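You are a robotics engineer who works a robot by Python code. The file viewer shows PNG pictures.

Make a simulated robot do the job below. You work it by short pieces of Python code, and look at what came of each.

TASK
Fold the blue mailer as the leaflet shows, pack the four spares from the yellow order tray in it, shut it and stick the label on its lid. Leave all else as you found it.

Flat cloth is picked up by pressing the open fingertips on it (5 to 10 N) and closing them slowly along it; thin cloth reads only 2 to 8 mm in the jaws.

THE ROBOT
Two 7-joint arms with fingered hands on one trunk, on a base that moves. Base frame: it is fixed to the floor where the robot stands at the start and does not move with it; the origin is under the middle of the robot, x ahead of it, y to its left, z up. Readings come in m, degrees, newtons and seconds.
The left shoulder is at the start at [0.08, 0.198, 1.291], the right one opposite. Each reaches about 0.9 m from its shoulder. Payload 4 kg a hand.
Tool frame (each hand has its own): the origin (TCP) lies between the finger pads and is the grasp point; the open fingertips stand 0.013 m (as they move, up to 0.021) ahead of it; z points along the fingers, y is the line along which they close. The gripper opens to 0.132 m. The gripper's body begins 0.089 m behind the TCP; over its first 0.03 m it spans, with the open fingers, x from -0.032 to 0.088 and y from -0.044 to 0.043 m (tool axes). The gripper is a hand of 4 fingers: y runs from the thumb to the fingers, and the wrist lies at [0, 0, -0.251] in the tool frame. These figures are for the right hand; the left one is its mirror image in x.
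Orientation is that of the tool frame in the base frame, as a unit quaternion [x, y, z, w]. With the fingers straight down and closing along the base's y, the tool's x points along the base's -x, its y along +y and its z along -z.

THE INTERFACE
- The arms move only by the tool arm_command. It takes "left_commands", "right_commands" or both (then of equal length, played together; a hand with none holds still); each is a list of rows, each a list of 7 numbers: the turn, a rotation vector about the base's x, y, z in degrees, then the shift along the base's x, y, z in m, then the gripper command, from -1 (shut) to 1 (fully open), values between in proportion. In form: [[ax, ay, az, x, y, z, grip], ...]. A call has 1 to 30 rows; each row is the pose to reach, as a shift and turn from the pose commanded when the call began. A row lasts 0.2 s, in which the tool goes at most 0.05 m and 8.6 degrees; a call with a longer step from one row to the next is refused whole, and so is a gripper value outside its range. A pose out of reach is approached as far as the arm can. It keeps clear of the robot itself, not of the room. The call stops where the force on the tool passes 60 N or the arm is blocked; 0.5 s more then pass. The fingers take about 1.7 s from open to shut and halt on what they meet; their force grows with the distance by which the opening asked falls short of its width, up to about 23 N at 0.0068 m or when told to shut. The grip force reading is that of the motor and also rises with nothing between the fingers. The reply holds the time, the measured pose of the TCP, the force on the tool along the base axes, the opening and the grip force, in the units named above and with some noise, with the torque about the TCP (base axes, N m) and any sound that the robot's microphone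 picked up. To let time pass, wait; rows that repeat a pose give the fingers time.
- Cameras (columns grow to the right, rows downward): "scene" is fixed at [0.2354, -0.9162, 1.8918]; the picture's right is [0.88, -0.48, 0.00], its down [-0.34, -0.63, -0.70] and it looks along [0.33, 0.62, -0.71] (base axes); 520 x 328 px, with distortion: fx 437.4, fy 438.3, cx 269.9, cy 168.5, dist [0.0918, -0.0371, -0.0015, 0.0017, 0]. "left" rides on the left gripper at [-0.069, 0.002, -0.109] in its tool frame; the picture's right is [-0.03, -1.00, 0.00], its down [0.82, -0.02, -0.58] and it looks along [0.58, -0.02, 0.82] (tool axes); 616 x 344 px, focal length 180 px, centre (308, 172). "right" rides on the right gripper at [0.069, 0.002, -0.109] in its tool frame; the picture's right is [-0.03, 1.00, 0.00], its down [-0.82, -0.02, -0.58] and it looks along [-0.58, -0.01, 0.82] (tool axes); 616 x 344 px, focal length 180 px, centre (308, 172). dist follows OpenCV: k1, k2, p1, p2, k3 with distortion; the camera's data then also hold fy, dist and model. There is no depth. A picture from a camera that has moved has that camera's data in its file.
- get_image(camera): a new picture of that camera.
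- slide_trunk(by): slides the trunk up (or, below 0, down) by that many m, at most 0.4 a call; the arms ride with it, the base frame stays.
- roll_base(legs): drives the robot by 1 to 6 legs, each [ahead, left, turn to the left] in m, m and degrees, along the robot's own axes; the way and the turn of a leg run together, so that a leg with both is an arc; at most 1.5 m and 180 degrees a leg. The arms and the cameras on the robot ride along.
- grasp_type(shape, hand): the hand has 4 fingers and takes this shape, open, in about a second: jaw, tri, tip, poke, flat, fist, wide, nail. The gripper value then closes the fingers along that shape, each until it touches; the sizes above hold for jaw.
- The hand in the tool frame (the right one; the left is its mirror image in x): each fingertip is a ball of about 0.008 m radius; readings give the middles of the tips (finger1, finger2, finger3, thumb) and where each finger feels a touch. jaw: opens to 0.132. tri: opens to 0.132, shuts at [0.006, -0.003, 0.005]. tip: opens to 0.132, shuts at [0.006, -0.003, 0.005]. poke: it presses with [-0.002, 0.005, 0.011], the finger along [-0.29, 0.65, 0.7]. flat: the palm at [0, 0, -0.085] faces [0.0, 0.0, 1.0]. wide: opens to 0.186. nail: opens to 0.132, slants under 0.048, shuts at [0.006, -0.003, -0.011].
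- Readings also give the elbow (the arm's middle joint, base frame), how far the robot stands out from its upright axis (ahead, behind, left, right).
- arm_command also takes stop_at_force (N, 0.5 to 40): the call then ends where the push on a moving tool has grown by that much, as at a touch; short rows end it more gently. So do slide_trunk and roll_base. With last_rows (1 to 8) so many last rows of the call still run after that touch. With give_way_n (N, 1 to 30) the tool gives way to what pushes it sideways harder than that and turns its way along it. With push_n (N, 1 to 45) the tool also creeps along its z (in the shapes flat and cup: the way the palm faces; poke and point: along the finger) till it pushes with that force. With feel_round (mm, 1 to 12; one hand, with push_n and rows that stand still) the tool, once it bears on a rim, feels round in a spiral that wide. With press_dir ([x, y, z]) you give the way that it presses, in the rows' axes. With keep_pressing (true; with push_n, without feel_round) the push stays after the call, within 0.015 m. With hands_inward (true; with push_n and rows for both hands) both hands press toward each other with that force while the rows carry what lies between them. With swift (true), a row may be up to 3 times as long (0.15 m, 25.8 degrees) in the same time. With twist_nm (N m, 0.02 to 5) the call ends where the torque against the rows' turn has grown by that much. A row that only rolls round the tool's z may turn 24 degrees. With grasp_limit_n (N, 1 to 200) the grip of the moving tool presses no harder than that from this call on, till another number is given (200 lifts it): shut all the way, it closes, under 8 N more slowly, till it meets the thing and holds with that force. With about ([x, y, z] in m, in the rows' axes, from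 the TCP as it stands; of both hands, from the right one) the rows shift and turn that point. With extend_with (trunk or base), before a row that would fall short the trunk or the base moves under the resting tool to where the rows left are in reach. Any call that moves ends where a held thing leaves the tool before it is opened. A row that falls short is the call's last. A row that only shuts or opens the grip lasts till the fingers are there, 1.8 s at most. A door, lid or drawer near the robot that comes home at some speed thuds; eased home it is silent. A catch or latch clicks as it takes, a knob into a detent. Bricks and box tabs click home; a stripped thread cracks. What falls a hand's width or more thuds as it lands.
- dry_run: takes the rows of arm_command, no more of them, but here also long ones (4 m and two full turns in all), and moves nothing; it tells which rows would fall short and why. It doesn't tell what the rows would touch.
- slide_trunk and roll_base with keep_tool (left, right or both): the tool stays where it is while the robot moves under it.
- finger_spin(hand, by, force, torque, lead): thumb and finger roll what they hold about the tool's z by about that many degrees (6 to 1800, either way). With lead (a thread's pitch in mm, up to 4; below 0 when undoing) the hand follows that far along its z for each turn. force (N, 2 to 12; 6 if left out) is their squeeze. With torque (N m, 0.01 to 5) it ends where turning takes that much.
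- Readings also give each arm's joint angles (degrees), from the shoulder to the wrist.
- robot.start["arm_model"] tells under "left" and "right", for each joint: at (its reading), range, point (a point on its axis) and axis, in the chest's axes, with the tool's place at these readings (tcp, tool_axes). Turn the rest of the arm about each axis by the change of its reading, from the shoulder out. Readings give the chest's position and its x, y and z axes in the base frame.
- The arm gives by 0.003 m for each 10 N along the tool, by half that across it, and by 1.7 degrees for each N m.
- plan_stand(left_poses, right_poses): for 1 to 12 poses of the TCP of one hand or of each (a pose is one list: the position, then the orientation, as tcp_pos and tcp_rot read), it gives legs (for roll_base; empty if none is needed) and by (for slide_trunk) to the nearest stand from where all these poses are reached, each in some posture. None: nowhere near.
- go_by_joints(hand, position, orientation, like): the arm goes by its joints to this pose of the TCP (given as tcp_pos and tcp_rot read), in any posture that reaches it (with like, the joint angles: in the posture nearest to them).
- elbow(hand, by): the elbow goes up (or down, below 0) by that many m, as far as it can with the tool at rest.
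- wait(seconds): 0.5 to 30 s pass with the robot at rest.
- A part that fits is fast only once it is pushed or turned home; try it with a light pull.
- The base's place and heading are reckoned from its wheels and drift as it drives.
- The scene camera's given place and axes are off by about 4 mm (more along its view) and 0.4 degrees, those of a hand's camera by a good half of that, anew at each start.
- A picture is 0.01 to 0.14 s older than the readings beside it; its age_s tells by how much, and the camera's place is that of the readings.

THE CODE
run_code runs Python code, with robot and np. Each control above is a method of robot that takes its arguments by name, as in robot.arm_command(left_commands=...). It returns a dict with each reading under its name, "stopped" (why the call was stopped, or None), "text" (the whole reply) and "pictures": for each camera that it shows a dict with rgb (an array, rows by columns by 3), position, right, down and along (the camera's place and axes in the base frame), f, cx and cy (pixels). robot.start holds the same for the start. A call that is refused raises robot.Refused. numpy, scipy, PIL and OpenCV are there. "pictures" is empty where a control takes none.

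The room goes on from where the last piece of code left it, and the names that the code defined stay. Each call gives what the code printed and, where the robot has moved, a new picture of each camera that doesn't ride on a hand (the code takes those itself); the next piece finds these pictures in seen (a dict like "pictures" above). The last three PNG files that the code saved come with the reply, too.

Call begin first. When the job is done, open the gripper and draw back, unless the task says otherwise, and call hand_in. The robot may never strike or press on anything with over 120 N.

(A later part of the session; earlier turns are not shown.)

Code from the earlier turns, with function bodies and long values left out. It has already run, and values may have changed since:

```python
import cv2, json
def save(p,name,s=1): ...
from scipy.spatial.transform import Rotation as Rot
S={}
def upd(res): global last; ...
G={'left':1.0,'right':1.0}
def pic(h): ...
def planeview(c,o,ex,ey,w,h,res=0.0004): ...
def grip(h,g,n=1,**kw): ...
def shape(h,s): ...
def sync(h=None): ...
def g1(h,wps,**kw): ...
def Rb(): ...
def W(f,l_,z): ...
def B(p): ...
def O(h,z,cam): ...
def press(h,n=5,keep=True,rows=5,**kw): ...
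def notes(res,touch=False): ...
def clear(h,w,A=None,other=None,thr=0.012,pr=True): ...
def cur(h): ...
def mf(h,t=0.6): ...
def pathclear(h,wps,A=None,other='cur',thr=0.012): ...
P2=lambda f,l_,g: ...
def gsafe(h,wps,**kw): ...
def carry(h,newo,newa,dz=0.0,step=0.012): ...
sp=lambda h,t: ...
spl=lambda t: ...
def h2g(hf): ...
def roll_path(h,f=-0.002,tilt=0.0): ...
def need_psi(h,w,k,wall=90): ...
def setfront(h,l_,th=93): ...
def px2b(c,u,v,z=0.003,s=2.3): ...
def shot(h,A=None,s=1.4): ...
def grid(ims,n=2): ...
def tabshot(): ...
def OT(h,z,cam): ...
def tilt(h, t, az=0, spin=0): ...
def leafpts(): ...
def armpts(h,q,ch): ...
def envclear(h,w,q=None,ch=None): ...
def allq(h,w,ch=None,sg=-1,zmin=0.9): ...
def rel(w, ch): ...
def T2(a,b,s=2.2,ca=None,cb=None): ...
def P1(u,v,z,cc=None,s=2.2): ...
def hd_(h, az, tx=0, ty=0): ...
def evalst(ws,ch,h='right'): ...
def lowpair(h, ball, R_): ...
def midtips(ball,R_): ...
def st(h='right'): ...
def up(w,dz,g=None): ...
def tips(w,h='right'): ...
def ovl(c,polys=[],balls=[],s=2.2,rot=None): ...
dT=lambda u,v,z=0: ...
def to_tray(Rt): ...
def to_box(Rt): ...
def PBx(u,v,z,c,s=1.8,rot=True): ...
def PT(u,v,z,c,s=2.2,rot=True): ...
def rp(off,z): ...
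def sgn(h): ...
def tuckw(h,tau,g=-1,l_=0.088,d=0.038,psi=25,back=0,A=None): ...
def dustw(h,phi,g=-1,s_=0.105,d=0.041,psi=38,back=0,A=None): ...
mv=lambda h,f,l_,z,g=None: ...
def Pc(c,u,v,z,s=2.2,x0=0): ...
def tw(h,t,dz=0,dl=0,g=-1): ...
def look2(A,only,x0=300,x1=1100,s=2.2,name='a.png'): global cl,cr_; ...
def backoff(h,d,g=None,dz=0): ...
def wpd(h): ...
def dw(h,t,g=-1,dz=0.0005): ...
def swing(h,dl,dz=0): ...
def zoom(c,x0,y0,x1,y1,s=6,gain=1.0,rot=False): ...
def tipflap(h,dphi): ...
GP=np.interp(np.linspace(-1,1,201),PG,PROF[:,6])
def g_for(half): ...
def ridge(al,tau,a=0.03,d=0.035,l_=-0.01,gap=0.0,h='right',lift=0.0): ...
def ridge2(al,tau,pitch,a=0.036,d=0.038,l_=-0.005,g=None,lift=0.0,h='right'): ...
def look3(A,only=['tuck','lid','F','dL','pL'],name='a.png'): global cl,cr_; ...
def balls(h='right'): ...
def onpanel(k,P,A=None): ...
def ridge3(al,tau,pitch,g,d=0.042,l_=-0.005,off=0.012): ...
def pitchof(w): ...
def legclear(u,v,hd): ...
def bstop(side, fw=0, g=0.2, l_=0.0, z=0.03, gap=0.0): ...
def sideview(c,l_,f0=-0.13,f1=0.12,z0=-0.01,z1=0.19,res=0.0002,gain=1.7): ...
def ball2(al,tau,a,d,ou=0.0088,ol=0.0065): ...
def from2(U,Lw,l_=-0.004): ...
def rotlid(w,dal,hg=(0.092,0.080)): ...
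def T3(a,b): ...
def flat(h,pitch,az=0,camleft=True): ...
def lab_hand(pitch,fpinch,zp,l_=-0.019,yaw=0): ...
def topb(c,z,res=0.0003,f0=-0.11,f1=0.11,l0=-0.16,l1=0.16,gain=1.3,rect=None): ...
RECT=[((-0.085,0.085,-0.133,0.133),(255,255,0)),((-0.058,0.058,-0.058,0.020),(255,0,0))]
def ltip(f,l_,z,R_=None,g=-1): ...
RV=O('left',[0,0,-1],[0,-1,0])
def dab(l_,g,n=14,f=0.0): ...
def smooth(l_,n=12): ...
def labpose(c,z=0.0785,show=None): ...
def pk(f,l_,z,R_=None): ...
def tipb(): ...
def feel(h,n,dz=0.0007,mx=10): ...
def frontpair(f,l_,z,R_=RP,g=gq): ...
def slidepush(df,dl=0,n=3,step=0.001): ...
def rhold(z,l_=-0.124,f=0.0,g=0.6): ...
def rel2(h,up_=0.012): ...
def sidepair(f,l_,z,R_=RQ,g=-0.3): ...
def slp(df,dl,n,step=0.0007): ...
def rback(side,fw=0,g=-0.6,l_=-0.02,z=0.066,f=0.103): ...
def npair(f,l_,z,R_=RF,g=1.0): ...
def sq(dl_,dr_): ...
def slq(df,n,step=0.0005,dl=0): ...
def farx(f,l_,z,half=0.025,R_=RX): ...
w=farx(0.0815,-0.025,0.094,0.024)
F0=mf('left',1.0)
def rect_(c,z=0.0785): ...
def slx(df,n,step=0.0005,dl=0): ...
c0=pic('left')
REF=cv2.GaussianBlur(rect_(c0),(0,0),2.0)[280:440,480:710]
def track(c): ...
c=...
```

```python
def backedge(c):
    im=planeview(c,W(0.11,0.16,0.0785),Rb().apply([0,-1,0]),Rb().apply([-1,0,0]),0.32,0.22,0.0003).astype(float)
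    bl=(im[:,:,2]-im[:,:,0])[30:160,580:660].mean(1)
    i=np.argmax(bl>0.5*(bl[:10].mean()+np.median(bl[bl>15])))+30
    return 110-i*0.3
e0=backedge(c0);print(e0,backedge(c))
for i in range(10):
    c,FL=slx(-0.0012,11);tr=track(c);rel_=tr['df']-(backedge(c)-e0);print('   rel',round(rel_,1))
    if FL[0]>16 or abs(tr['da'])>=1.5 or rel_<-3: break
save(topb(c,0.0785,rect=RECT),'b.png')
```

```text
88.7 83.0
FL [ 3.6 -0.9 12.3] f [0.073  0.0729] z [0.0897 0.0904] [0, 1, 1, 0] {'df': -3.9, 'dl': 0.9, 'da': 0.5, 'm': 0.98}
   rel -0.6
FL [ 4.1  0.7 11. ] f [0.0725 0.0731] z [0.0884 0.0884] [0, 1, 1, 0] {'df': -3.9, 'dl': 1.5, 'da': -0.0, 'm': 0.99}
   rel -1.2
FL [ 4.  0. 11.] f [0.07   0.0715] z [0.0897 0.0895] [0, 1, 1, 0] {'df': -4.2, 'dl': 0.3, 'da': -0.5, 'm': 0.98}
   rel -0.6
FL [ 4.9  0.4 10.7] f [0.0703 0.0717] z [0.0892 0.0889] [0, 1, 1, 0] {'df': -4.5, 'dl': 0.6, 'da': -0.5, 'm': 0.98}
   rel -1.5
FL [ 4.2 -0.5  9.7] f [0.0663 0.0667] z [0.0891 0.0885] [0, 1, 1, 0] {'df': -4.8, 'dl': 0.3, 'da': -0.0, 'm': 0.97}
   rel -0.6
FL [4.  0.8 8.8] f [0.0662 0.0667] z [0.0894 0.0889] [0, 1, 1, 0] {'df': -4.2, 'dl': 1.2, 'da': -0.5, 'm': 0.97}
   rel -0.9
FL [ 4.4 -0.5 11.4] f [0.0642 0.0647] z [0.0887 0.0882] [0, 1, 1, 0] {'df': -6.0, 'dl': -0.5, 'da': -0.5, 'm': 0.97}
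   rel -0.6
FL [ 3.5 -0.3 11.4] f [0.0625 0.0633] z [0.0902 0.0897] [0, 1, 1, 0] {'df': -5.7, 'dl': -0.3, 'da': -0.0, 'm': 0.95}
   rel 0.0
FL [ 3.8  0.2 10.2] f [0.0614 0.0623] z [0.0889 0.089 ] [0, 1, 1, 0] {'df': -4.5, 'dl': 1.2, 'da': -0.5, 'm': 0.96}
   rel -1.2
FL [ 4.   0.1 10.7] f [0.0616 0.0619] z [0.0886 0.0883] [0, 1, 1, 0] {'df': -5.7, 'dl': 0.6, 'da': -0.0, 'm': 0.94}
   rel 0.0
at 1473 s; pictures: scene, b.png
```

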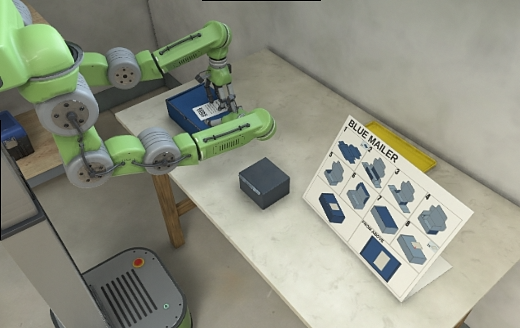

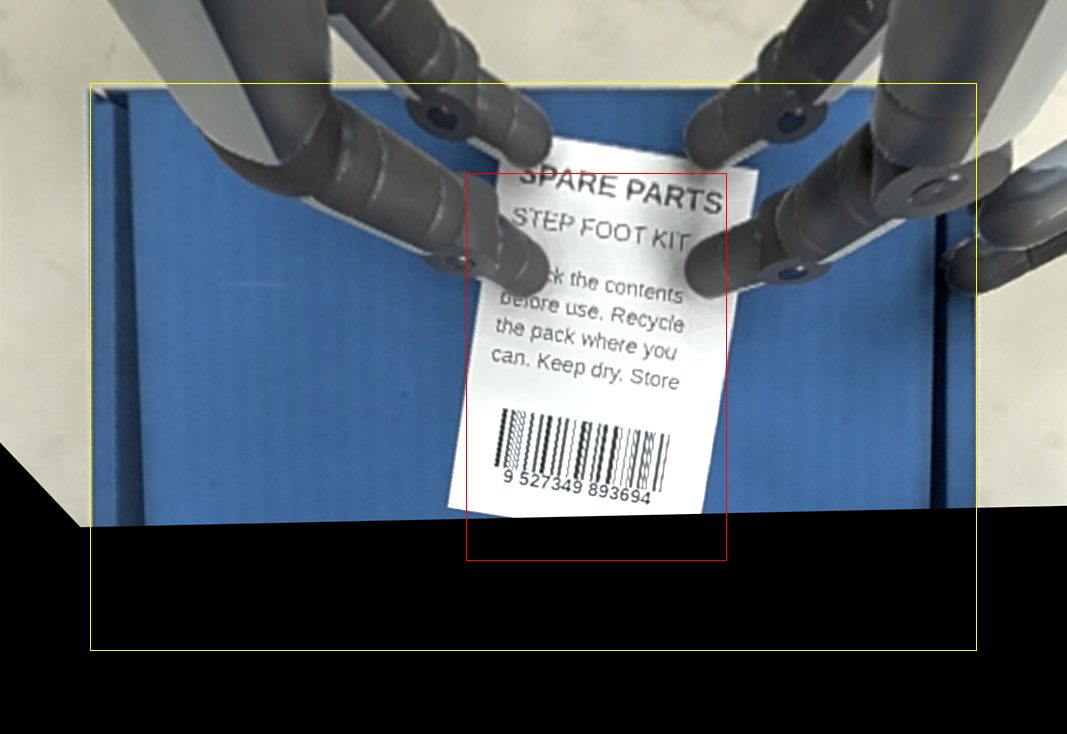

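```python
rel2('left',0.02)
RX1=Rot.from_rotvec(Rb().apply([np.radians(3),0,0]))*Rot.from_rotvec(Rb().apply([0,np.radians(7),0]))*O('left',[0,0,-1],[-1,0,0])
def one(f,l_,z,R_=RX1,g=0.8):
    half=GP[int(round((g+1)*100))]
    c=[R_.apply([s*0.018,t*half,0.005]) for s in (1,-1) for t in (1,-1)];c=min(c,key=lambda x:x[2])
    return (W(f,l_,z)-c,R_,g)
w=one(0.0785,0.000,0.095);print(B(tips(w)).round(3),clear('left',w,None,cur('right')),allq('left',w)[:2])
sync('left');g1('left',[up(w,0.02),w],step=0.012,astep=4);upd(robot.wait(seconds=1));sync('left');print(balls('left'))
c0=pic('left');cr_=pic('right');save(topb(c0,0.0795,rect=RECT),'b.png');save(topb(cr_,0.0795,rect=RECT),'a.png')
```

```text
[[ 0.043 -0.     0.099]
 [ 0.043  0.134  0.106]
 [ 0.079  0.     0.095]
 [ 0.079  0.134  0.102]] {'Bk': (9, 'fing'), 'lid': (8, 'fing')} (array([  -5.3558,   28.3927,   45.3811,   28.2261,   52.3793, -140.8442,  -28.1425]), np.float64(23.155765495040953))
[[ 0.0431 -0.0016  0.0999]
 [ 0.0799 -0.0014  0.0953]
 [ 0.0794  0.1341  0.1012]
 [ 0.0424  0.1329  0.1065]]
at 1478 s; pictures: scene, b.png, a.png
```

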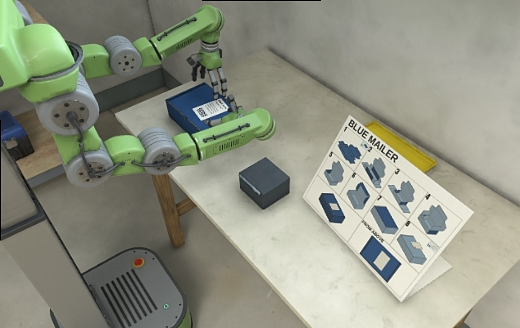

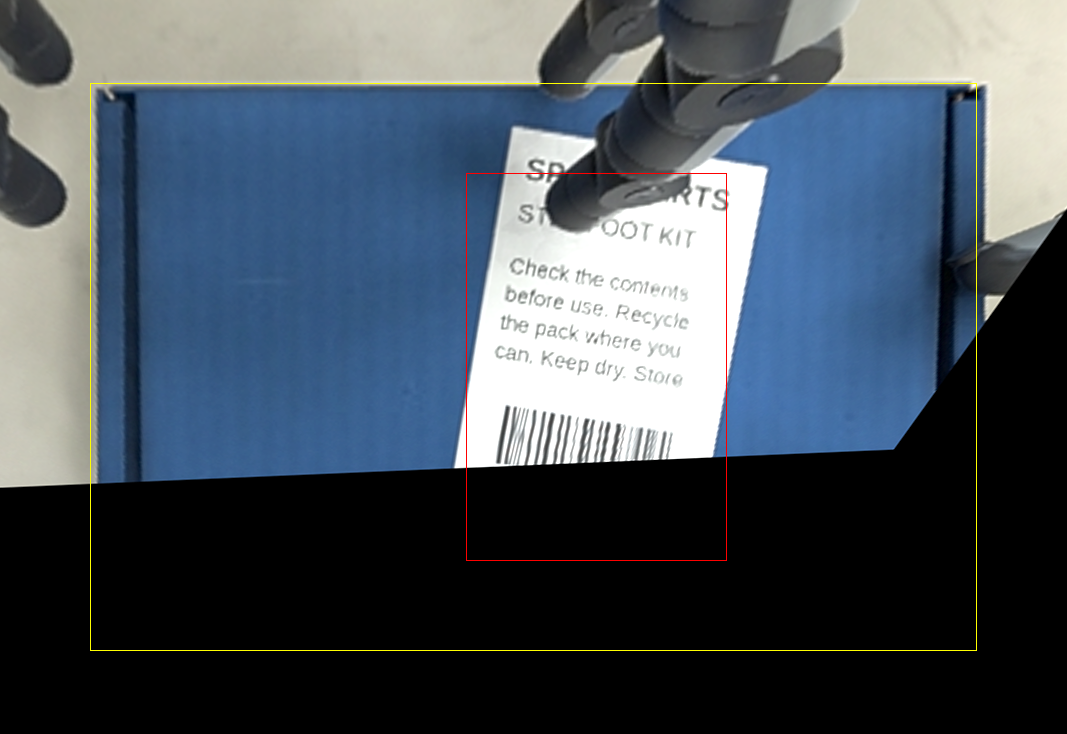

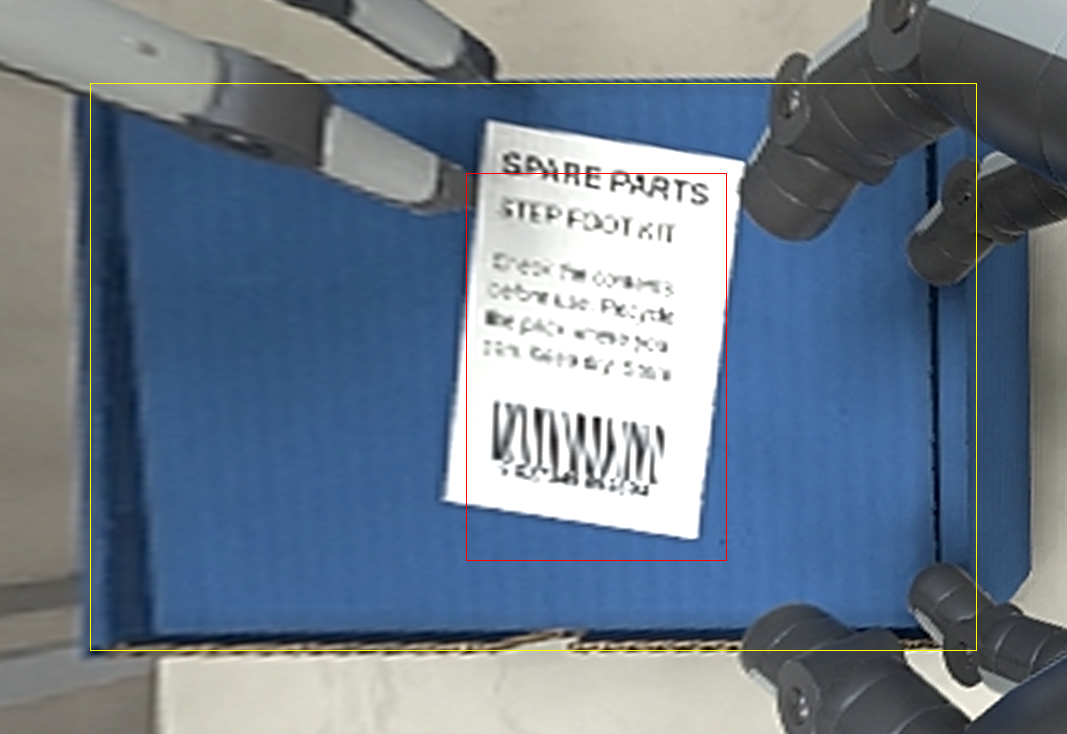

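```python
g1('left',[mv('left',-0.002,0.001,0)],step=0.002)
gsafe('left',[mv('left',0,0,-0.010)],step=0.001,stop_at_force=2.5)
press('left',8,keep=False,rows=6,press_dir=[0,0,-1]);print(balls('left'),last.get('left_touch'))
cr0=pic('right');REF=cv2.GaussianBlur(rect_(cr0),(0,0),2.0)[280:440,480:710]
def backedge(c,x0=580,x1=700):
    im=planeview(c,W(0.11,0.16,0.0785),Rb().apply([0,-1,0]),Rb().apply([-1,0,0]),0.32,0.22,0.0003).astype(float)
    bl=(im[:,:,2]-im[:,:,0])[30:130,x0:x1].mean(1)
    i=np.argmax(bl>0.5*(bl[:10].mean()+np.median(bl[bl>15])))+30
    return 110-i*0.3
e0=backedge(cr0)
def sl1(df,n,step=0.0004,dl=0,k=1):
    N=max(1,int(max(abs(df),abs(dl))/step+0.5));d=Rb().apply([df,dl,df*0.02])
    rows=[[0,0,0]+[float(x) for x in d*(i+1)/N]+[float(G['left'])] for i in range(N)]
    res=upd(robot.arm_command(left_commands=rows,push_n=n,press_dir=[0,0,-1]));notes(res)
    b=balls('left');t=last.get('left_touch');FL=Rb().inv().apply(S['left_force']).round(1)
    c=pic('right');tr=track(c);tr['rel']=round(tr['df']-(backedge(c)-e0),1)
    print('FL',FL,'b',b[k].round(4),t and [int(x is not None) for x in t],t and t[k],tr)
    return c,FL,tr
for i in range(16):
    c,FL,tr=sl1(-0.0008,8)
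    if FL[0]>8 or abs(tr['da'])>=1.5 or tr['rel']<-3: break
save(topb(c,0.0795,rect=RECT),'a.png')
```

```text
>> stopped in row 10 (left hand): the force on the tool changed by as much as was asked; the commanded pose now lies on the row's line, as far along as the tool got
[[ 0.0412 -0.0013  0.0912]
 [ 0.0781 -0.0013  0.0868]
 [ 0.078   0.1343  0.0909]
 [ 0.041   0.1333  0.096 ]] [None, [0.0232, 0.0741, 0.012], None, None]
FL [1.5 0.8 7.4] b [ 0.0781 -0.0013  0.0866] [0, 1, 0, 0] [0.0233, 0.0739, 0.0114] {'df': 0.3, 'dl': -0.3, 'da': -0.0, 'm': 0.99, 'rel': np.float64(0.0)}
FL [ 1.4 -0.1  9.3] b [ 0.0781 -0.0013  0.0868] [0, 1, 0, 0] [0.0233, 0.0734, 0.0116] {'df': 0.6, 'dl': -0.6, 'da': -0.5, 'm': 0.98, 'rel': np.float64(0.3)}
FL [2.1 0.8 7.9] b [ 0.0774 -0.0021  0.088 ] [0, 1, 0, 0] [0.0228, 0.0747, 0.0122] {'df': 0.3, 'dl': -0.6, 'da': -0.5, 'm': 0.97, 'rel': np.float64(0.0)}
FL [ 3.  -0.3  7.5] b [ 0.0763 -0.0028  0.0867] [0, 1, 0, 0] [0.0229, 0.0731, 0.013] {'df': 2.1, 'dl': 1.5, 'da': -0.5, 'm': 0.97, 'rel': np.float64(-1.2)}
FL [ 2.  -0.2  6.9] b [ 0.0759 -0.0016  0.0867] [0, 1, 0, 0] [0.0228, 0.0727, 0.0127] {'df': 2.1, 'dl': 1.5, 'da': -0.0, 'm': 0.97, 'rel': np.float64(-0.9)}
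FL [ 3.3 -0.8  7.3] b [ 0.0757 -0.0013  0.0869] [0, 1, 0, 0] [0.0229, 0.073, 0.0132] {'df': 2.1, 'dl': 1.5, 'da': -0.0, 'm': 0.98, 'rel': np.float64(-0.9)}
FL [ 3.7 -0.1  8.3] b [ 0.074  -0.0012  0.0877] [0, 1, 0, 0] [0.0217, 0.0735, 0.013] {'df': 2.1, 'dl': 1.5, 'da': -0.0, 'm': 0.98, 'rel': np.float64(-0.9)}
FL [ 2.5 -0.4  7.1] b [ 0.0712 -0.0027  0.0866] [0, 1, 0, 0] [0.0235, 0.072, 0.0125] {'df': 2.1, 'dl': 1.5, 'da': -0.0, 'm': 0.98, 'rel': np.float64(-1.2)}
FL [3.  1.4 8.1] b [ 0.0718 -0.0011  0.087 ] [0, 1, 0, 0] [0.0224, 0.0732, 0.0118] {'df': 1.8, 'dl': 1.8, 'da': -0.0, 'm': 0.92, 'rel': np.float64(-0.9)}
FL [4.3 0.9 8.9] b [ 0.0702 -0.0005  0.0873] [0, 1, 0, 0] [0.023, 0.0729, 0.0125] {'df': 1.8, 'dl': 1.5, 'da': -0.0, 'm': 0.97, 'rel': np.float64(-0.9)}
FL [2.4 0.1 7. ] b [ 0.0691 -0.0011  0.087 ] [0, 1, 0, 0] [0.023, 0.072, 0.0125] {'df': -0.9, 'dl': 0.3, 'da': -0.0, 'm': 0.98, 'rel': np.float64(-0.6)}
FL [2.2 1.8 8.2] b [ 0.0704 -0.0001  0.0877] [0, 1, 0, 0] [0.0232, 0.0734, 0.0126] {'df': -0.9, 'dl': -0.6, 'da': -0.0, 'm': 0.98, 'rel': np.float64(-0.0)}
FL [2.  0.4 7.6] b [ 0.0681 -0.0016  0.0874] [0, 1, 0, 0] [0.0225, 0.0728, 0.0133] {'df': -0.9, 'dl': -0.6, 'da': -0.0, 'm': 0.99, 'rel': np.float64(-0.0)}
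FL [2.1 1.  5.8] b [ 0.0665 -0.001   0.0891] [0, 1, 0, 0] [0.0224, 0.0736, 0.0135] {'df': -0.9, 'dl': -0.6, 'da': -0.0, 'm': 0.98, 'rel': np.float64(-0.0)}
FL [2.8 1.1 8.6] b [ 0.0662 -0.0015  0.0891] [0, 1, 0, 0] [0.022, 0.0731, 0.0121] {'df': -1.2, 'dl': -0.6, 'da': -0.0, 'm': 0.98, 'rel': np.float64(-0.3)}
FL [3.1 0.6 6.8] b [ 0.0655 -0.0015  0.0874] [0, 1, 0, 0] [0.0217, 0.0738, 0.0118] {'df': -1.2, 'dl': -0.6, 'da': -0.0, 'm': 0.98, 'rel': np.float64(0.0)}
at 1495 s; pictures: scene, a.png
```

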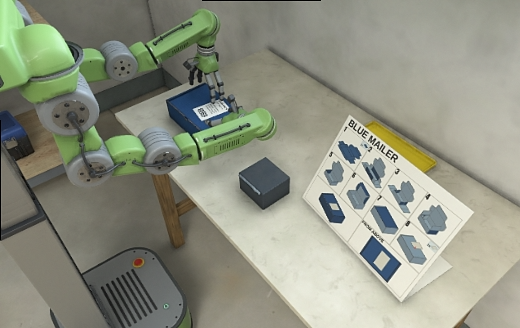

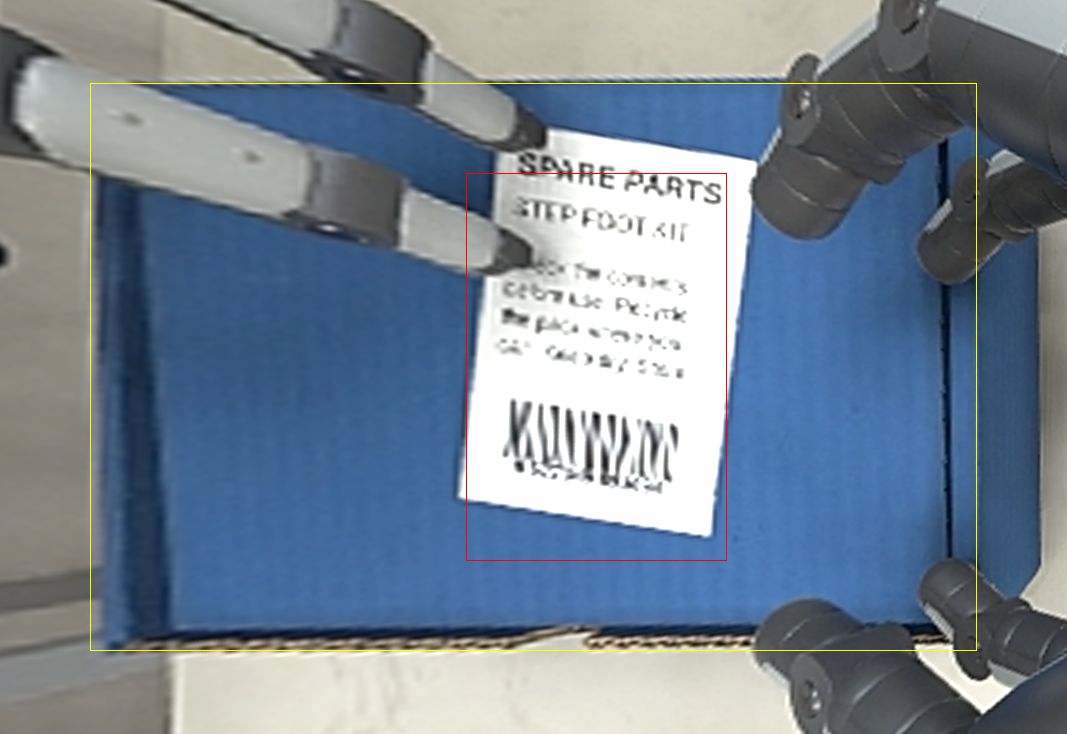

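```python
rel2('left',0.02);sync('left')
RN0=O('left',[0,0,-1],[0,1,0])
print(allq('left',(W(0.04,0.0,0.125),RV,0))[:2],allq('left',(W(0.04,0.0,0.125),RN0,0))[:2])
g1('left',[(W(0.0,0.02,0.135),RV,0.0)],step=0.02,astep=6)
shape('left','nail');sync('left')
for g in (0.2,-0.2,-0.35,-0.5,-0.7):
    grip('left',g,n=5);print(g,S['left_grip_width'],np.round(S['left_fingertips'],4).tolist())
grip('left',-0.45,n=5)
cr_=pic('right');cL=pic('left');save(cr_['rgb'][0:150,180:440],'a.png',5);save(ovl(cL,s=3),'b.png')
```

```text
(array([ -12.0234,   15.4263,   59.491 ,   33.0827,   52.7192, -138.2369,   67.0363]), np.float64(25.763098442162715)) (array([ -12.0234,   15.4263,   59.491 ,   33.0827,   52.4722, -138.0361, -113.1403]), np.float64(25.963927062775383))
0.2 0.078 [[-0.0181, 0.0472, 0.0046], [0.0186, 0.0466, 0.0054], [0.018, -0.0471, 0.005], [-0.0186, -0.0471, 0.0047]]
-0.2 0.0523 [[-0.0181, 0.035, -0.0084], [0.0175, 0.0342, -0.0083], [0.0184, -0.0333, -0.0082], [-0.0176, -0.0341, -0.0073]]
-0.35 0.0395 [[-0.0178, 0.0297, -0.011], [0.0184, 0.0295, -0.0107], [0.0183, -0.0293, -0.0115], [-0.018, -0.0291, -0.0111]]
-0.5 0.0303 [[-0.0178, 0.0234, -0.0108], [0.0184, 0.0239, -0.011], [0.0182, -0.0238, -0.0112], [-0.0174, -0.0241, -0.0112]]
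-0.7 0.0177 [[-0.0185, 0.0175, -0.0109], [0.0179, 0.0183, -0.0102], [0.0183, -0.0186, -0.01], [-0.0179, -0.0186, -0.0116]]
at 1512 s; pictures: scene, a.png, b.png
```

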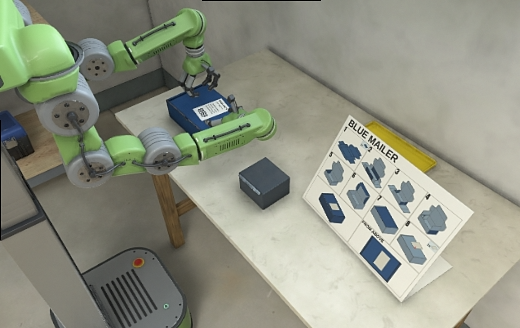

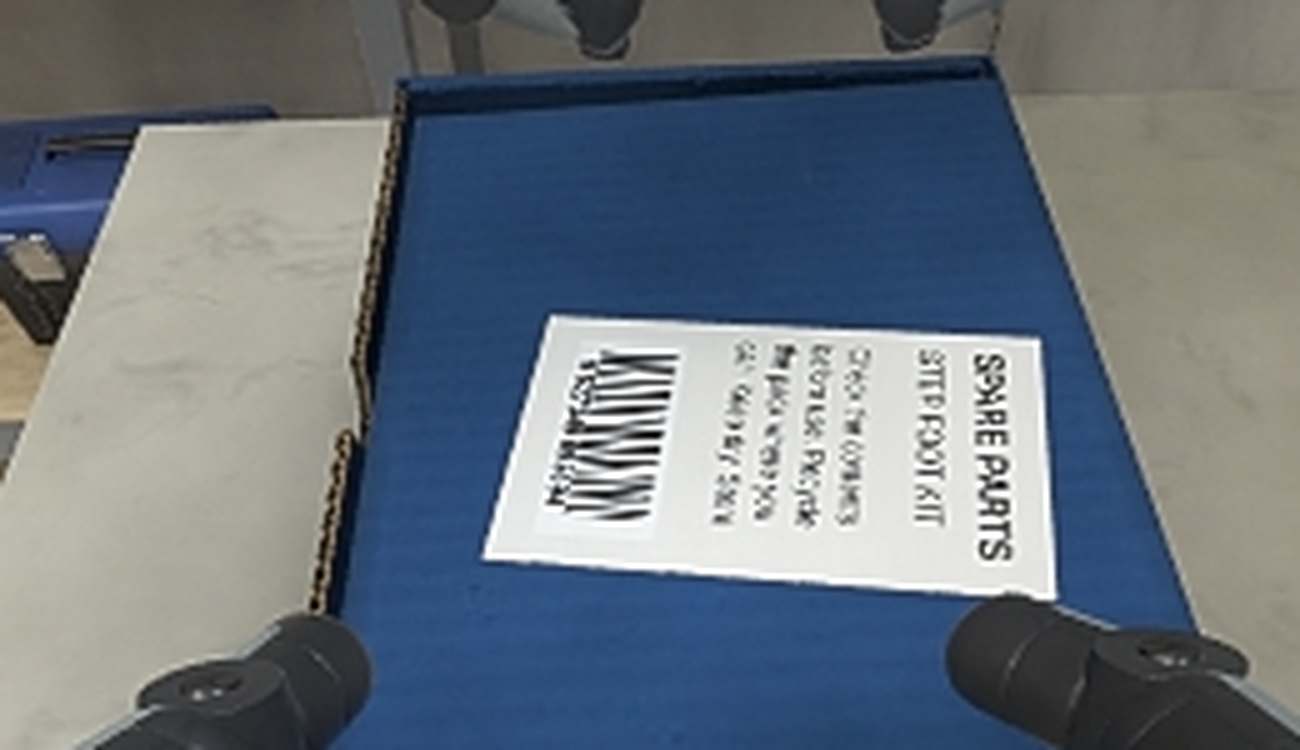

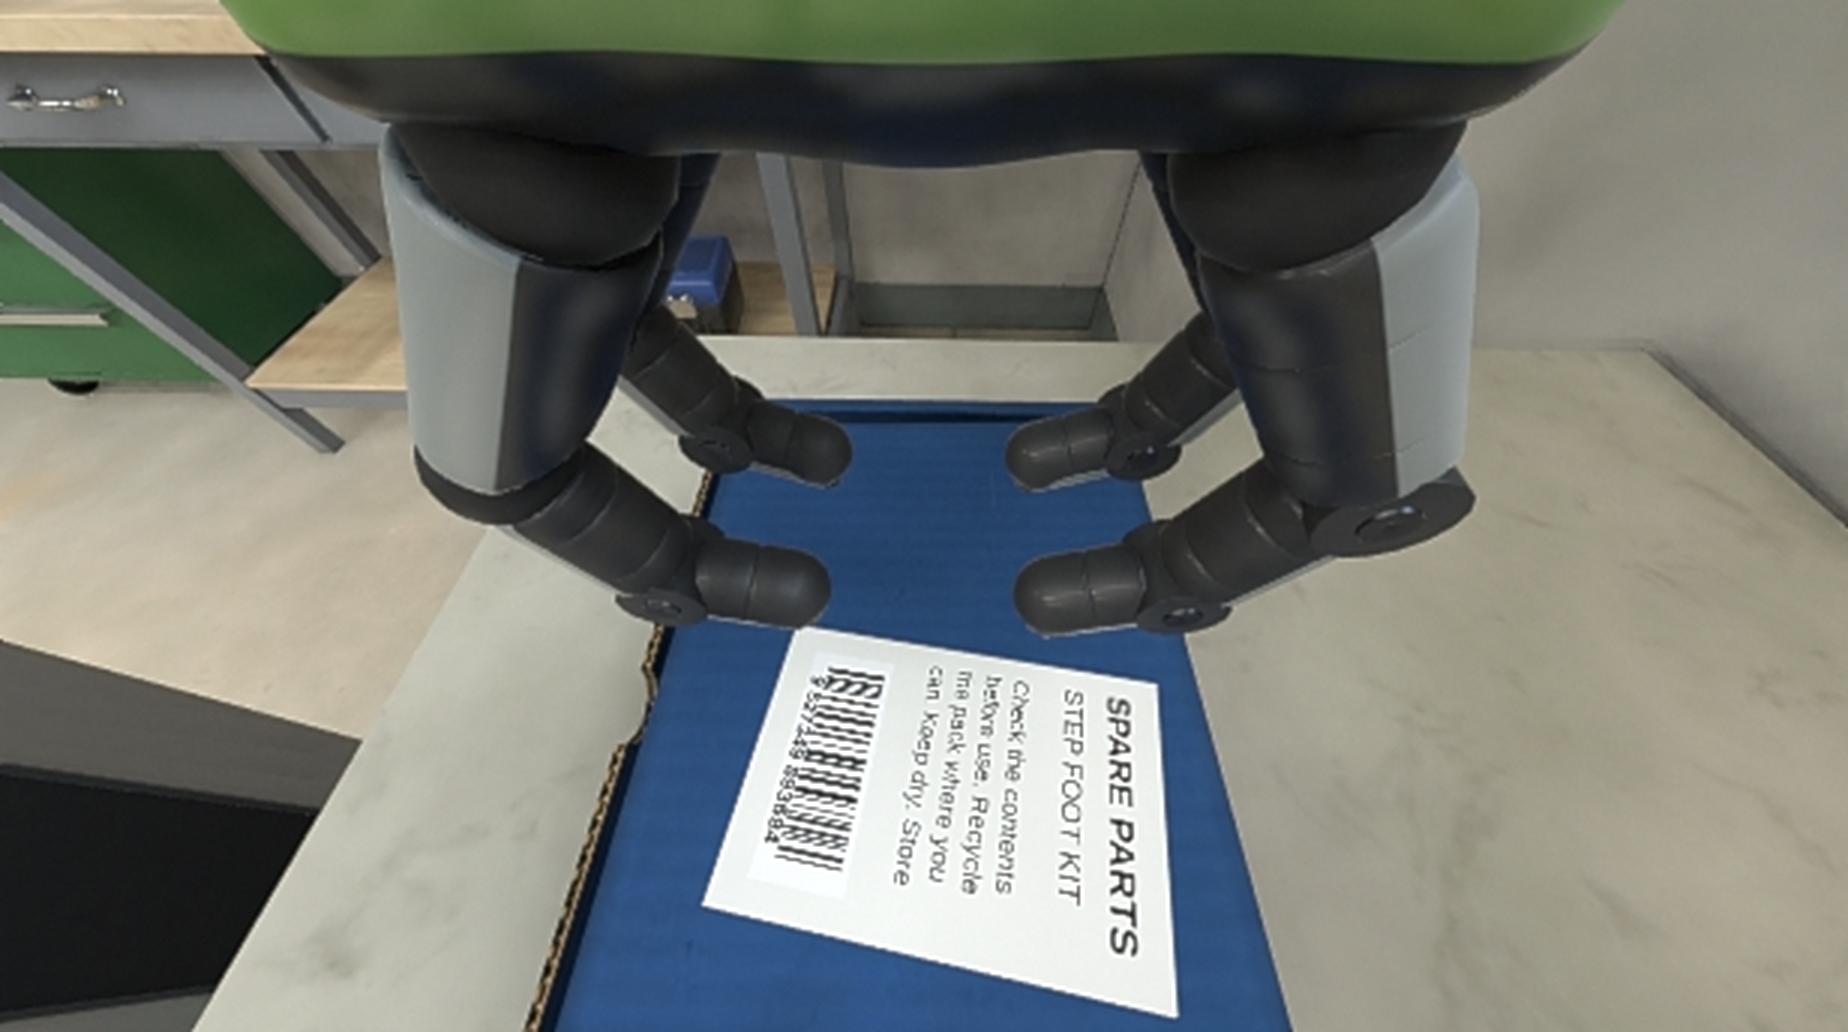

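```python
shape('left','jaw');sync('left')
RXL=Rot.from_rotvec(Rb().apply([0,np.radians(-5),0]))*O('left',[0,0,-1],[-1,0,0])
def nearx(f,l_,z,half=0.024,R_=RXL):
    c=[R_.apply([s*0.018,0,0.005]) for s in (1,-1)];c=min(c,key=lambda x:Rb().inv().apply(x)[0])
    return (W(f,l_,z)-c,R_,g_for(half))
w=nearx(0.0805,-0.025,0.096);print(B(tips(w)).round(3),clear('left',w,None,cur('right')),allq('left',w)[:2])
wps=[up(w,0.04),w];print(pathclear('left',wps))
g1('left',wps,step=0.015,astep=6);upd(robot.wait(seconds=1));sync('left');print(balls('left'))
c0=pic('left');cr_=pic('right');save(topb(c0,0.0795,rect=RECT,f1=0.13,f0=-0.02),'b.png');save(topb(cr_,0.0795,rect=RECT),'a.png')
```

```text
[[ 0.08  -0.049  0.096]
 [ 0.081 -0.001  0.096]
 [ 0.116 -0.049  0.099]
 [ 0.116 -0.001  0.099]] {'Bk': (9, 'fing'), 'lid': (9, 'fing')} (array([ -13.5732,   32.125 ,   31.7613,   42.1137,   43.2441, -126.3541,  -29.7457]), np.float64(37.64594092087121))
{'Bk': ((9, 'fing'), 1.0), 'lid': ((9, 'fing'), 1.0)}
[[ 0.0804 -0.0494  0.096 ]
 [ 0.1173 -0.0503  0.0988]
 [ 0.1168  0.0017  0.0993]
 [ 0.0795  0.0015  0.0967]]
at 1518 s; pictures: scene, b.png, a.png
```

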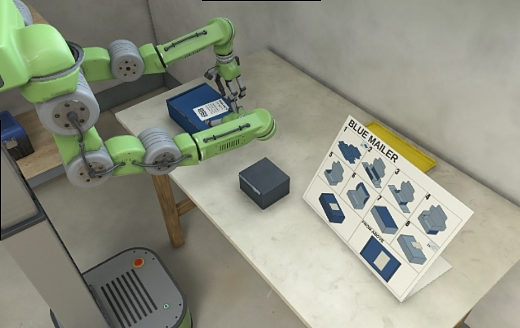

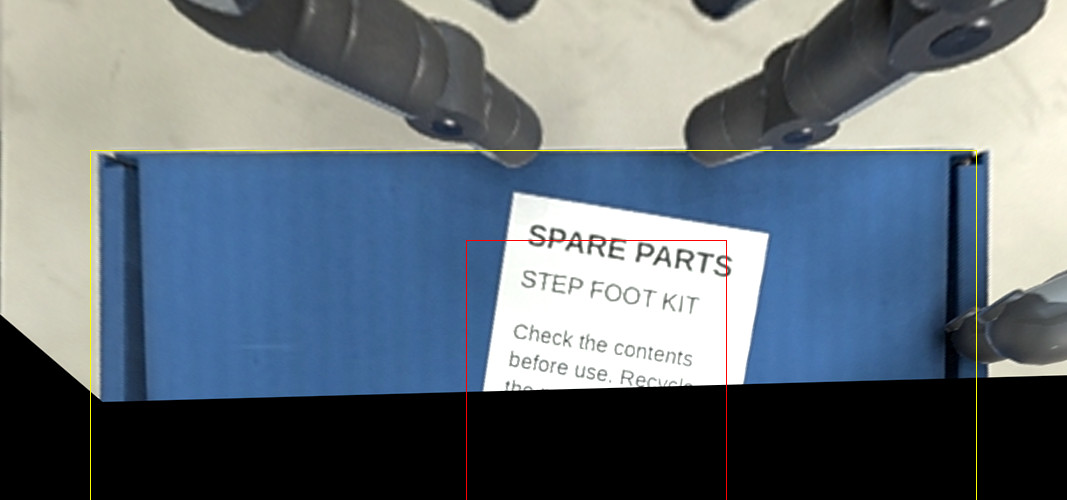

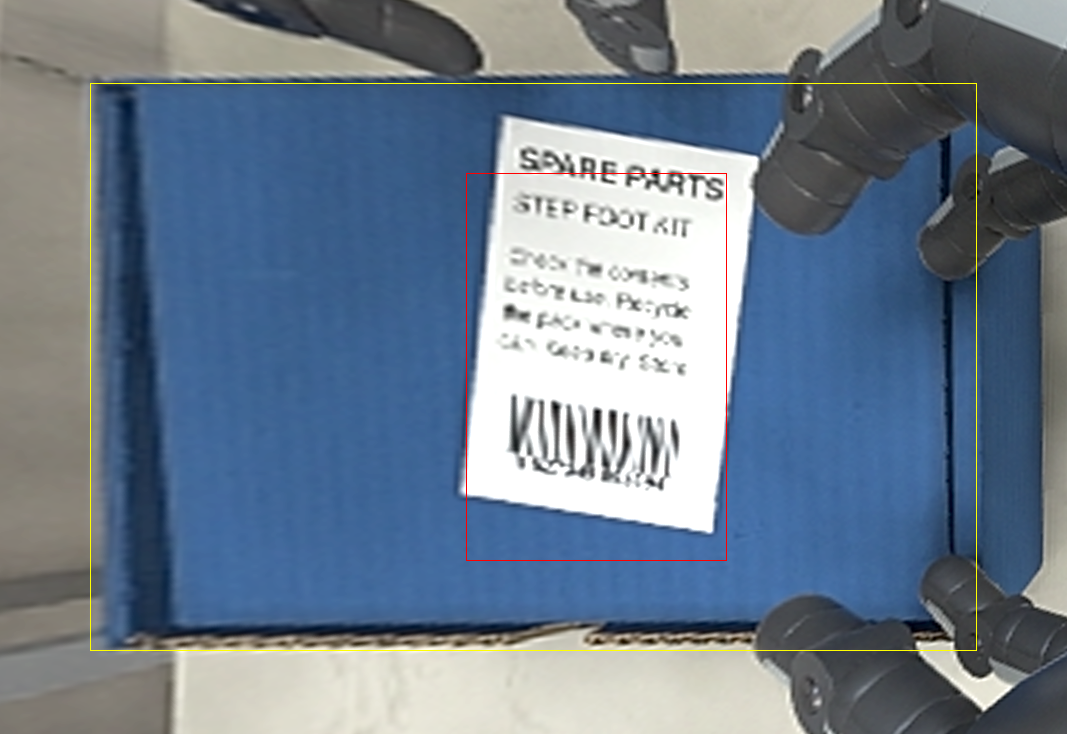

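```python
g1('left',[mv('left',0,-0.002,-0.002)],step=0.002)
gsafe('left',[mv('left',0,0,-0.010)],step=0.001,stop_at_force=2)
press('left',5,keep=False,rows=6,press_dir=[0,0,-1]);print(balls('left'),last.get('left_touch'))
cr0=pic('right');REF=cv2.GaussianBlur(rect_(cr0),(0,0),2.0)[280:440,480:710];e0=backedge(cr0,200,350)
_be=backedge
def sl1(df,n,step=0.0004,dl=0):
    N=max(1,int(max(abs(df),abs(dl))/step+0.5));d=Rb().apply([df,dl,df*0.02])
    rows=[[0,0,0]+[float(x) for x in d*(i+1)/N]+[float(G['left'])] for i in range(N)]
    res=upd(robot.arm_command(left_commands=rows,push_n=n,press_dir=[0,0,-1]));notes(res)
    b=balls('left');t=last.get('left_touch');FL=Rb().inv().apply(S['left_force']).round(1)
    c=pic('right');tr=track(c);tr['rel']=round(float(tr['df']-(backedge(c,150,230)-e0)),1)
    print('FL',FL,'b',b[3].round(4),b[0,0].round(4),t and [int(x is not None) for x in t],tr)
    return c,FL,tr
e0=backedge(cr0,150,230)
for i in range(18):
    c,FL,tr=sl1(-0.0008,5)
    if FL[0]>7 or abs(tr['da'])>=1.5 or tr['rel']<-3: break
save(topb(c,0.0795,rect=RECT),'a.png');save(topb(pic('left'),0.0795,rect=RECT,f1=0.13,f0=-0.02),'b.png')
```

```text
>> stopped in row 7 (left hand): the force on the tool changed by as much as was asked; the commanded pose now lies on the row's line, as far along as the tool got
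[[ 0.0807 -0.0516  0.0886]
 [ 0.1175 -0.0529  0.0913]
 [ 0.117  -0.0009  0.0917]
 [ 0.0797 -0.0011  0.089 ]] [[-0.0226, 0.0258, 0.0147], None, None, [-0.0232, -0.0278, 0.0137]]
FL [-0.1 -0.5  5. ] b [ 0.0797 -0.0011  0.089 ] 0.0807 [1, 0, 0, 1] {'df': -0.0, 'dl': -0.0, 'da': -0.0, 'm': 0.99, 'rel': -0.0}
FL [2.3 1.2 5.4] b [ 0.0795 -0.0007  0.0892] 0.0814 [1, 0, 0, 0] {'df': 0.3, 'dl': 1.8, 'da': 0.5, 'm': 0.99, 'rel': 0.0}
FL [2.2 0.6 5.4] b [ 0.0793 -0.0009  0.089 ] 0.0814 [1, 0, 0, 0] {'df': 0.3, 'dl': 1.5, 'da': -0.0, 'm': 0.99, 'rel': 0.0}
FL [0.8 0.9 4.4] b [ 0.0775 -0.0018  0.0895] 0.0783 [1, 0, 0, 1] {'df': -1.5, 'dl': 2.7, 'da': -0.0, 'm': 0.99, 'rel': -0.3}
FL [ 0.4 -0.3  6.1] b [ 0.0793 -0.0013  0.0905] 0.0798 [1, 0, 0, 0] {'df': -1.2, 'dl': 2.7, 'da': -0.0, 'm': 0.99, 'rel': 0.0}
FL [ 0.9 -0.3  3.1] b [ 0.0767 -0.0013  0.0904] 0.077 [1, 0, 0, 0] {'df': -1.5, 'dl': 2.7, 'da': -0.0, 'm': 0.99, 'rel': -0.3}
FL [1.6 0.7 4.7] b [ 0.0764 -0.0012  0.0887] 0.0766 [1, 0, 0, 0] {'df': -1.5, 'dl': 2.7, 'da': -0.0, 'm': 0.99, 'rel': 0.0}
FL [1.5 0.  5.3] b [ 0.0746 -0.0016  0.0894] 0.0748 [1, 0, 0, 0] {'df': -1.5, 'dl': 2.7, 'da': -0.0, 'm': 0.99, 'rel': 0.3}
FL [ 2.2 -0.2  6.5] b [ 0.0737 -0.0015  0.0906] 0.0747 [1, 0, 0, 0] {'df': -1.5, 'dl': 2.4, 'da': -0.0, 'm': 0.99, 'rel': 0.3}
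FL [0.8 0.7 4. ] b [ 0.0729 -0.0013  0.0894] 0.0735 [1, 0, 0, 0] {'df': -1.2, 'dl': 0.9, 'da': -0.0, 'm': 0.99, 'rel': 0.6}
FL [ 2.8 -0.1  4.1] b [ 0.0715 -0.0018  0.0895] 0.0721 [1, 0, 0, 0] {'df': -0.9, 'dl': 0.9, 'da': -0.0, 'm': 0.99, 'rel': 0.6}
FL [ 2.  -0.1  5.1] b [ 0.0712 -0.0022  0.0893] 0.0718 [1, 0, 0, 1] {'df': -1.2, 'dl': 1.2, 'da': -0.0, 'm': 0.99, 'rel': 0.3}
FL [0.9 0.2 5. ] b [ 0.0719 -0.0017  0.0895] 0.0725 [1, 0, 0, 1] {'df': -1.5, 'dl': 1.2, 'da': -0.0, 'm': 0.99, 'rel': 0.3}
FL [1.3 0.8 5.3] b [ 0.0711 -0.0012  0.0912] 0.0711 [1, 0, 0, 1] {'df': -1.2, 'dl': 1.2, 'da': -0.0, 'm': 0.99, 'rel': 0.6}
FL [1.5 0.1 5.1] b [ 0.0688 -0.0009  0.0889] 0.0694 [1, 0, 0, 1] {'df': -0.9, 'dl': 1.8, 'da': -0.0, 'm': 0.98, 'rel': -0.3}
FL [ 0.6 -0.   5.1] b [ 0.0687 -0.0013  0.0884] 0.0691 [1, 0, 0, 1] {'df': -0.6, 'dl': 1.8, 'da': -0.0, 'm': 0.99, 'rel': 0.0}
FL [0.6 0.3 5.2] b [ 0.0674 -0.0021  0.089 ] 0.0683 [1, 0, 0, 1] {'df': -0.6, 'dl': 1.8, 'da': -0.0, 'm': 0.98, 'rel': 0.0}
FL [ 2.3 -0.2  4.5] b [ 0.0669 -0.0026  0.089 ] 0.0678 [1, 0, 0, 0] {'df': -0.6, 'dl': 2.1, 'da': -0.0, 'm': 0.94, 'rel': -0.3}
at 1537 s; pictures: scene, a.png, b.png
```

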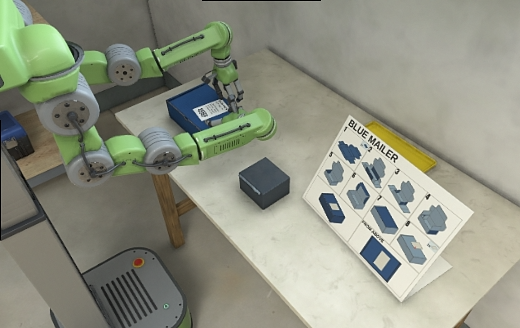

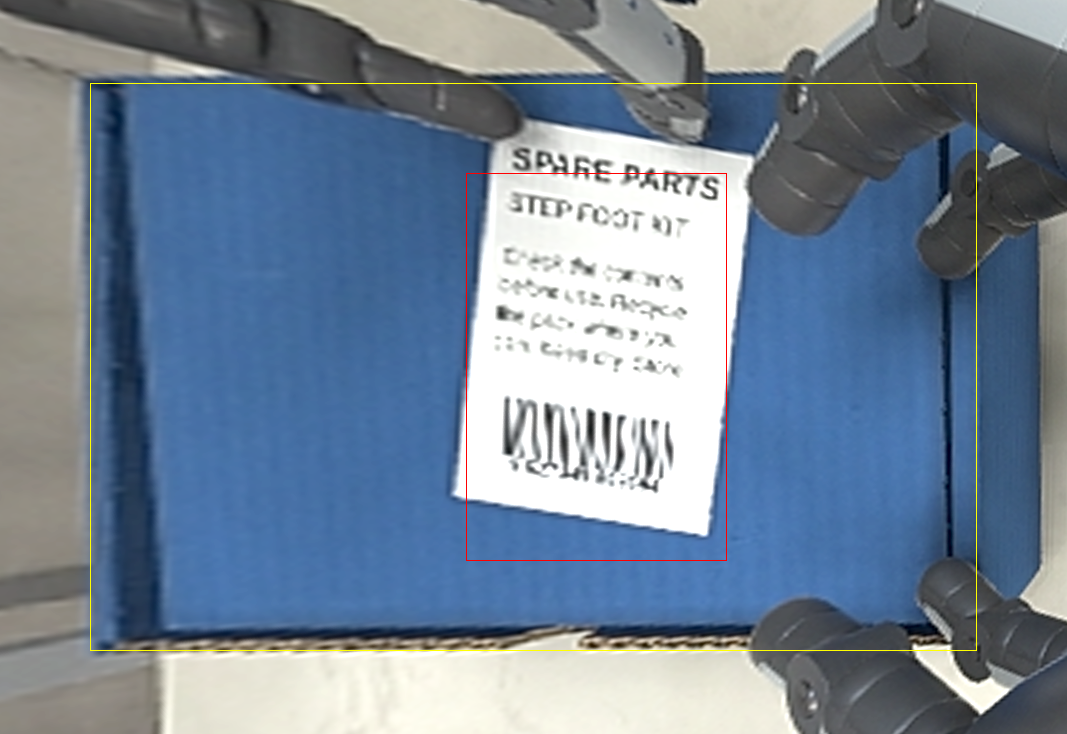

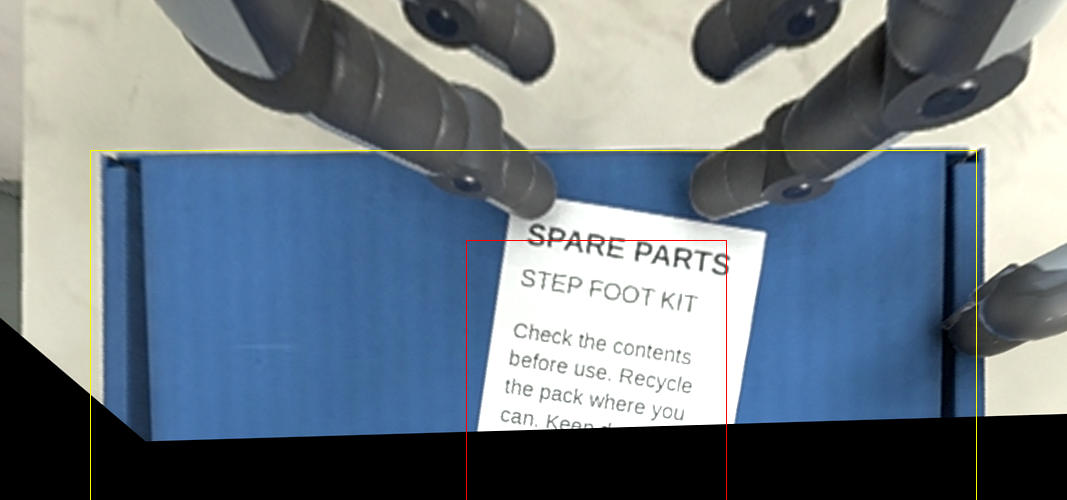

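```python
for i in range(8):
    c,FL,tr=sl1(-0.0008,5)
    if FL[0]>6 or abs(tr['da'])>=1.5 or tr['rel']<-2: break
save(topb(c,0.0795,rect=RECT),'a.png');save(topb(pic('left'),0.0795,rect=RECT,f1=0.13,f0=-0.02),'b.png')
```

```text
FL [1.3 0.  5.2] b [ 0.0665 -0.0022  0.0911] 0.0664 [1, 0, 0, 1] {'df': -0.9, 'dl': 1.8, 'da': -0.0, 'm': 0.98, 'rel': -0.3}
FL [ 0.8 -0.3  4.6] b [ 0.0657 -0.002   0.0899] 0.0655 [1, 0, 0, 1] {'df': -0.9, 'dl': 1.8, 'da': -0.0, 'm': 0.98, 'rel': 0.0}
FL [4.1 0.4 4.2] b [ 0.0651 -0.0022  0.0897] 0.065 [1, 0, 0, 0] {'df': -1.2, 'dl': 1.8, 'da': -0.0, 'm': 0.98, 'rel': 0.0}
FL [ 4.6 -0.5  5.5] b [ 0.0646 -0.002   0.0914] 0.0645 [1, 0, 0, 1] {'df': -3.0, 'dl': 0.3, 'da': -0.0, 'm': 0.99, 'rel': 0.9}
FL [3.6 0.2 4.8] b [ 0.0644 -0.0015  0.0897] 0.0643 [1, 0, 0, 1] {'df': -3.9, 'dl': 0.3, 'da': -0.0, 'm': 0.98, 'rel': 1.2}
FL [ 5.3 -0.   4. ] b [ 0.0638 -0.0018  0.0899] 0.0637 [1, 0, 0, 1] {'df': -4.5, 'dl': 0.3, 'da': -0.0, 'm': 0.98, 'rel': 0.9}
FL [ 6.9 -0.2  6.1] b [ 0.062  -0.0027  0.0899] 0.062 [1, 0, 0, 1] {'df': -5.4, 'dl': 0.3, 'da': -0.0, 'm': 0.96, 'rel': 1.5}
at 1542 s; pictures: scene, a.png, b.png
```

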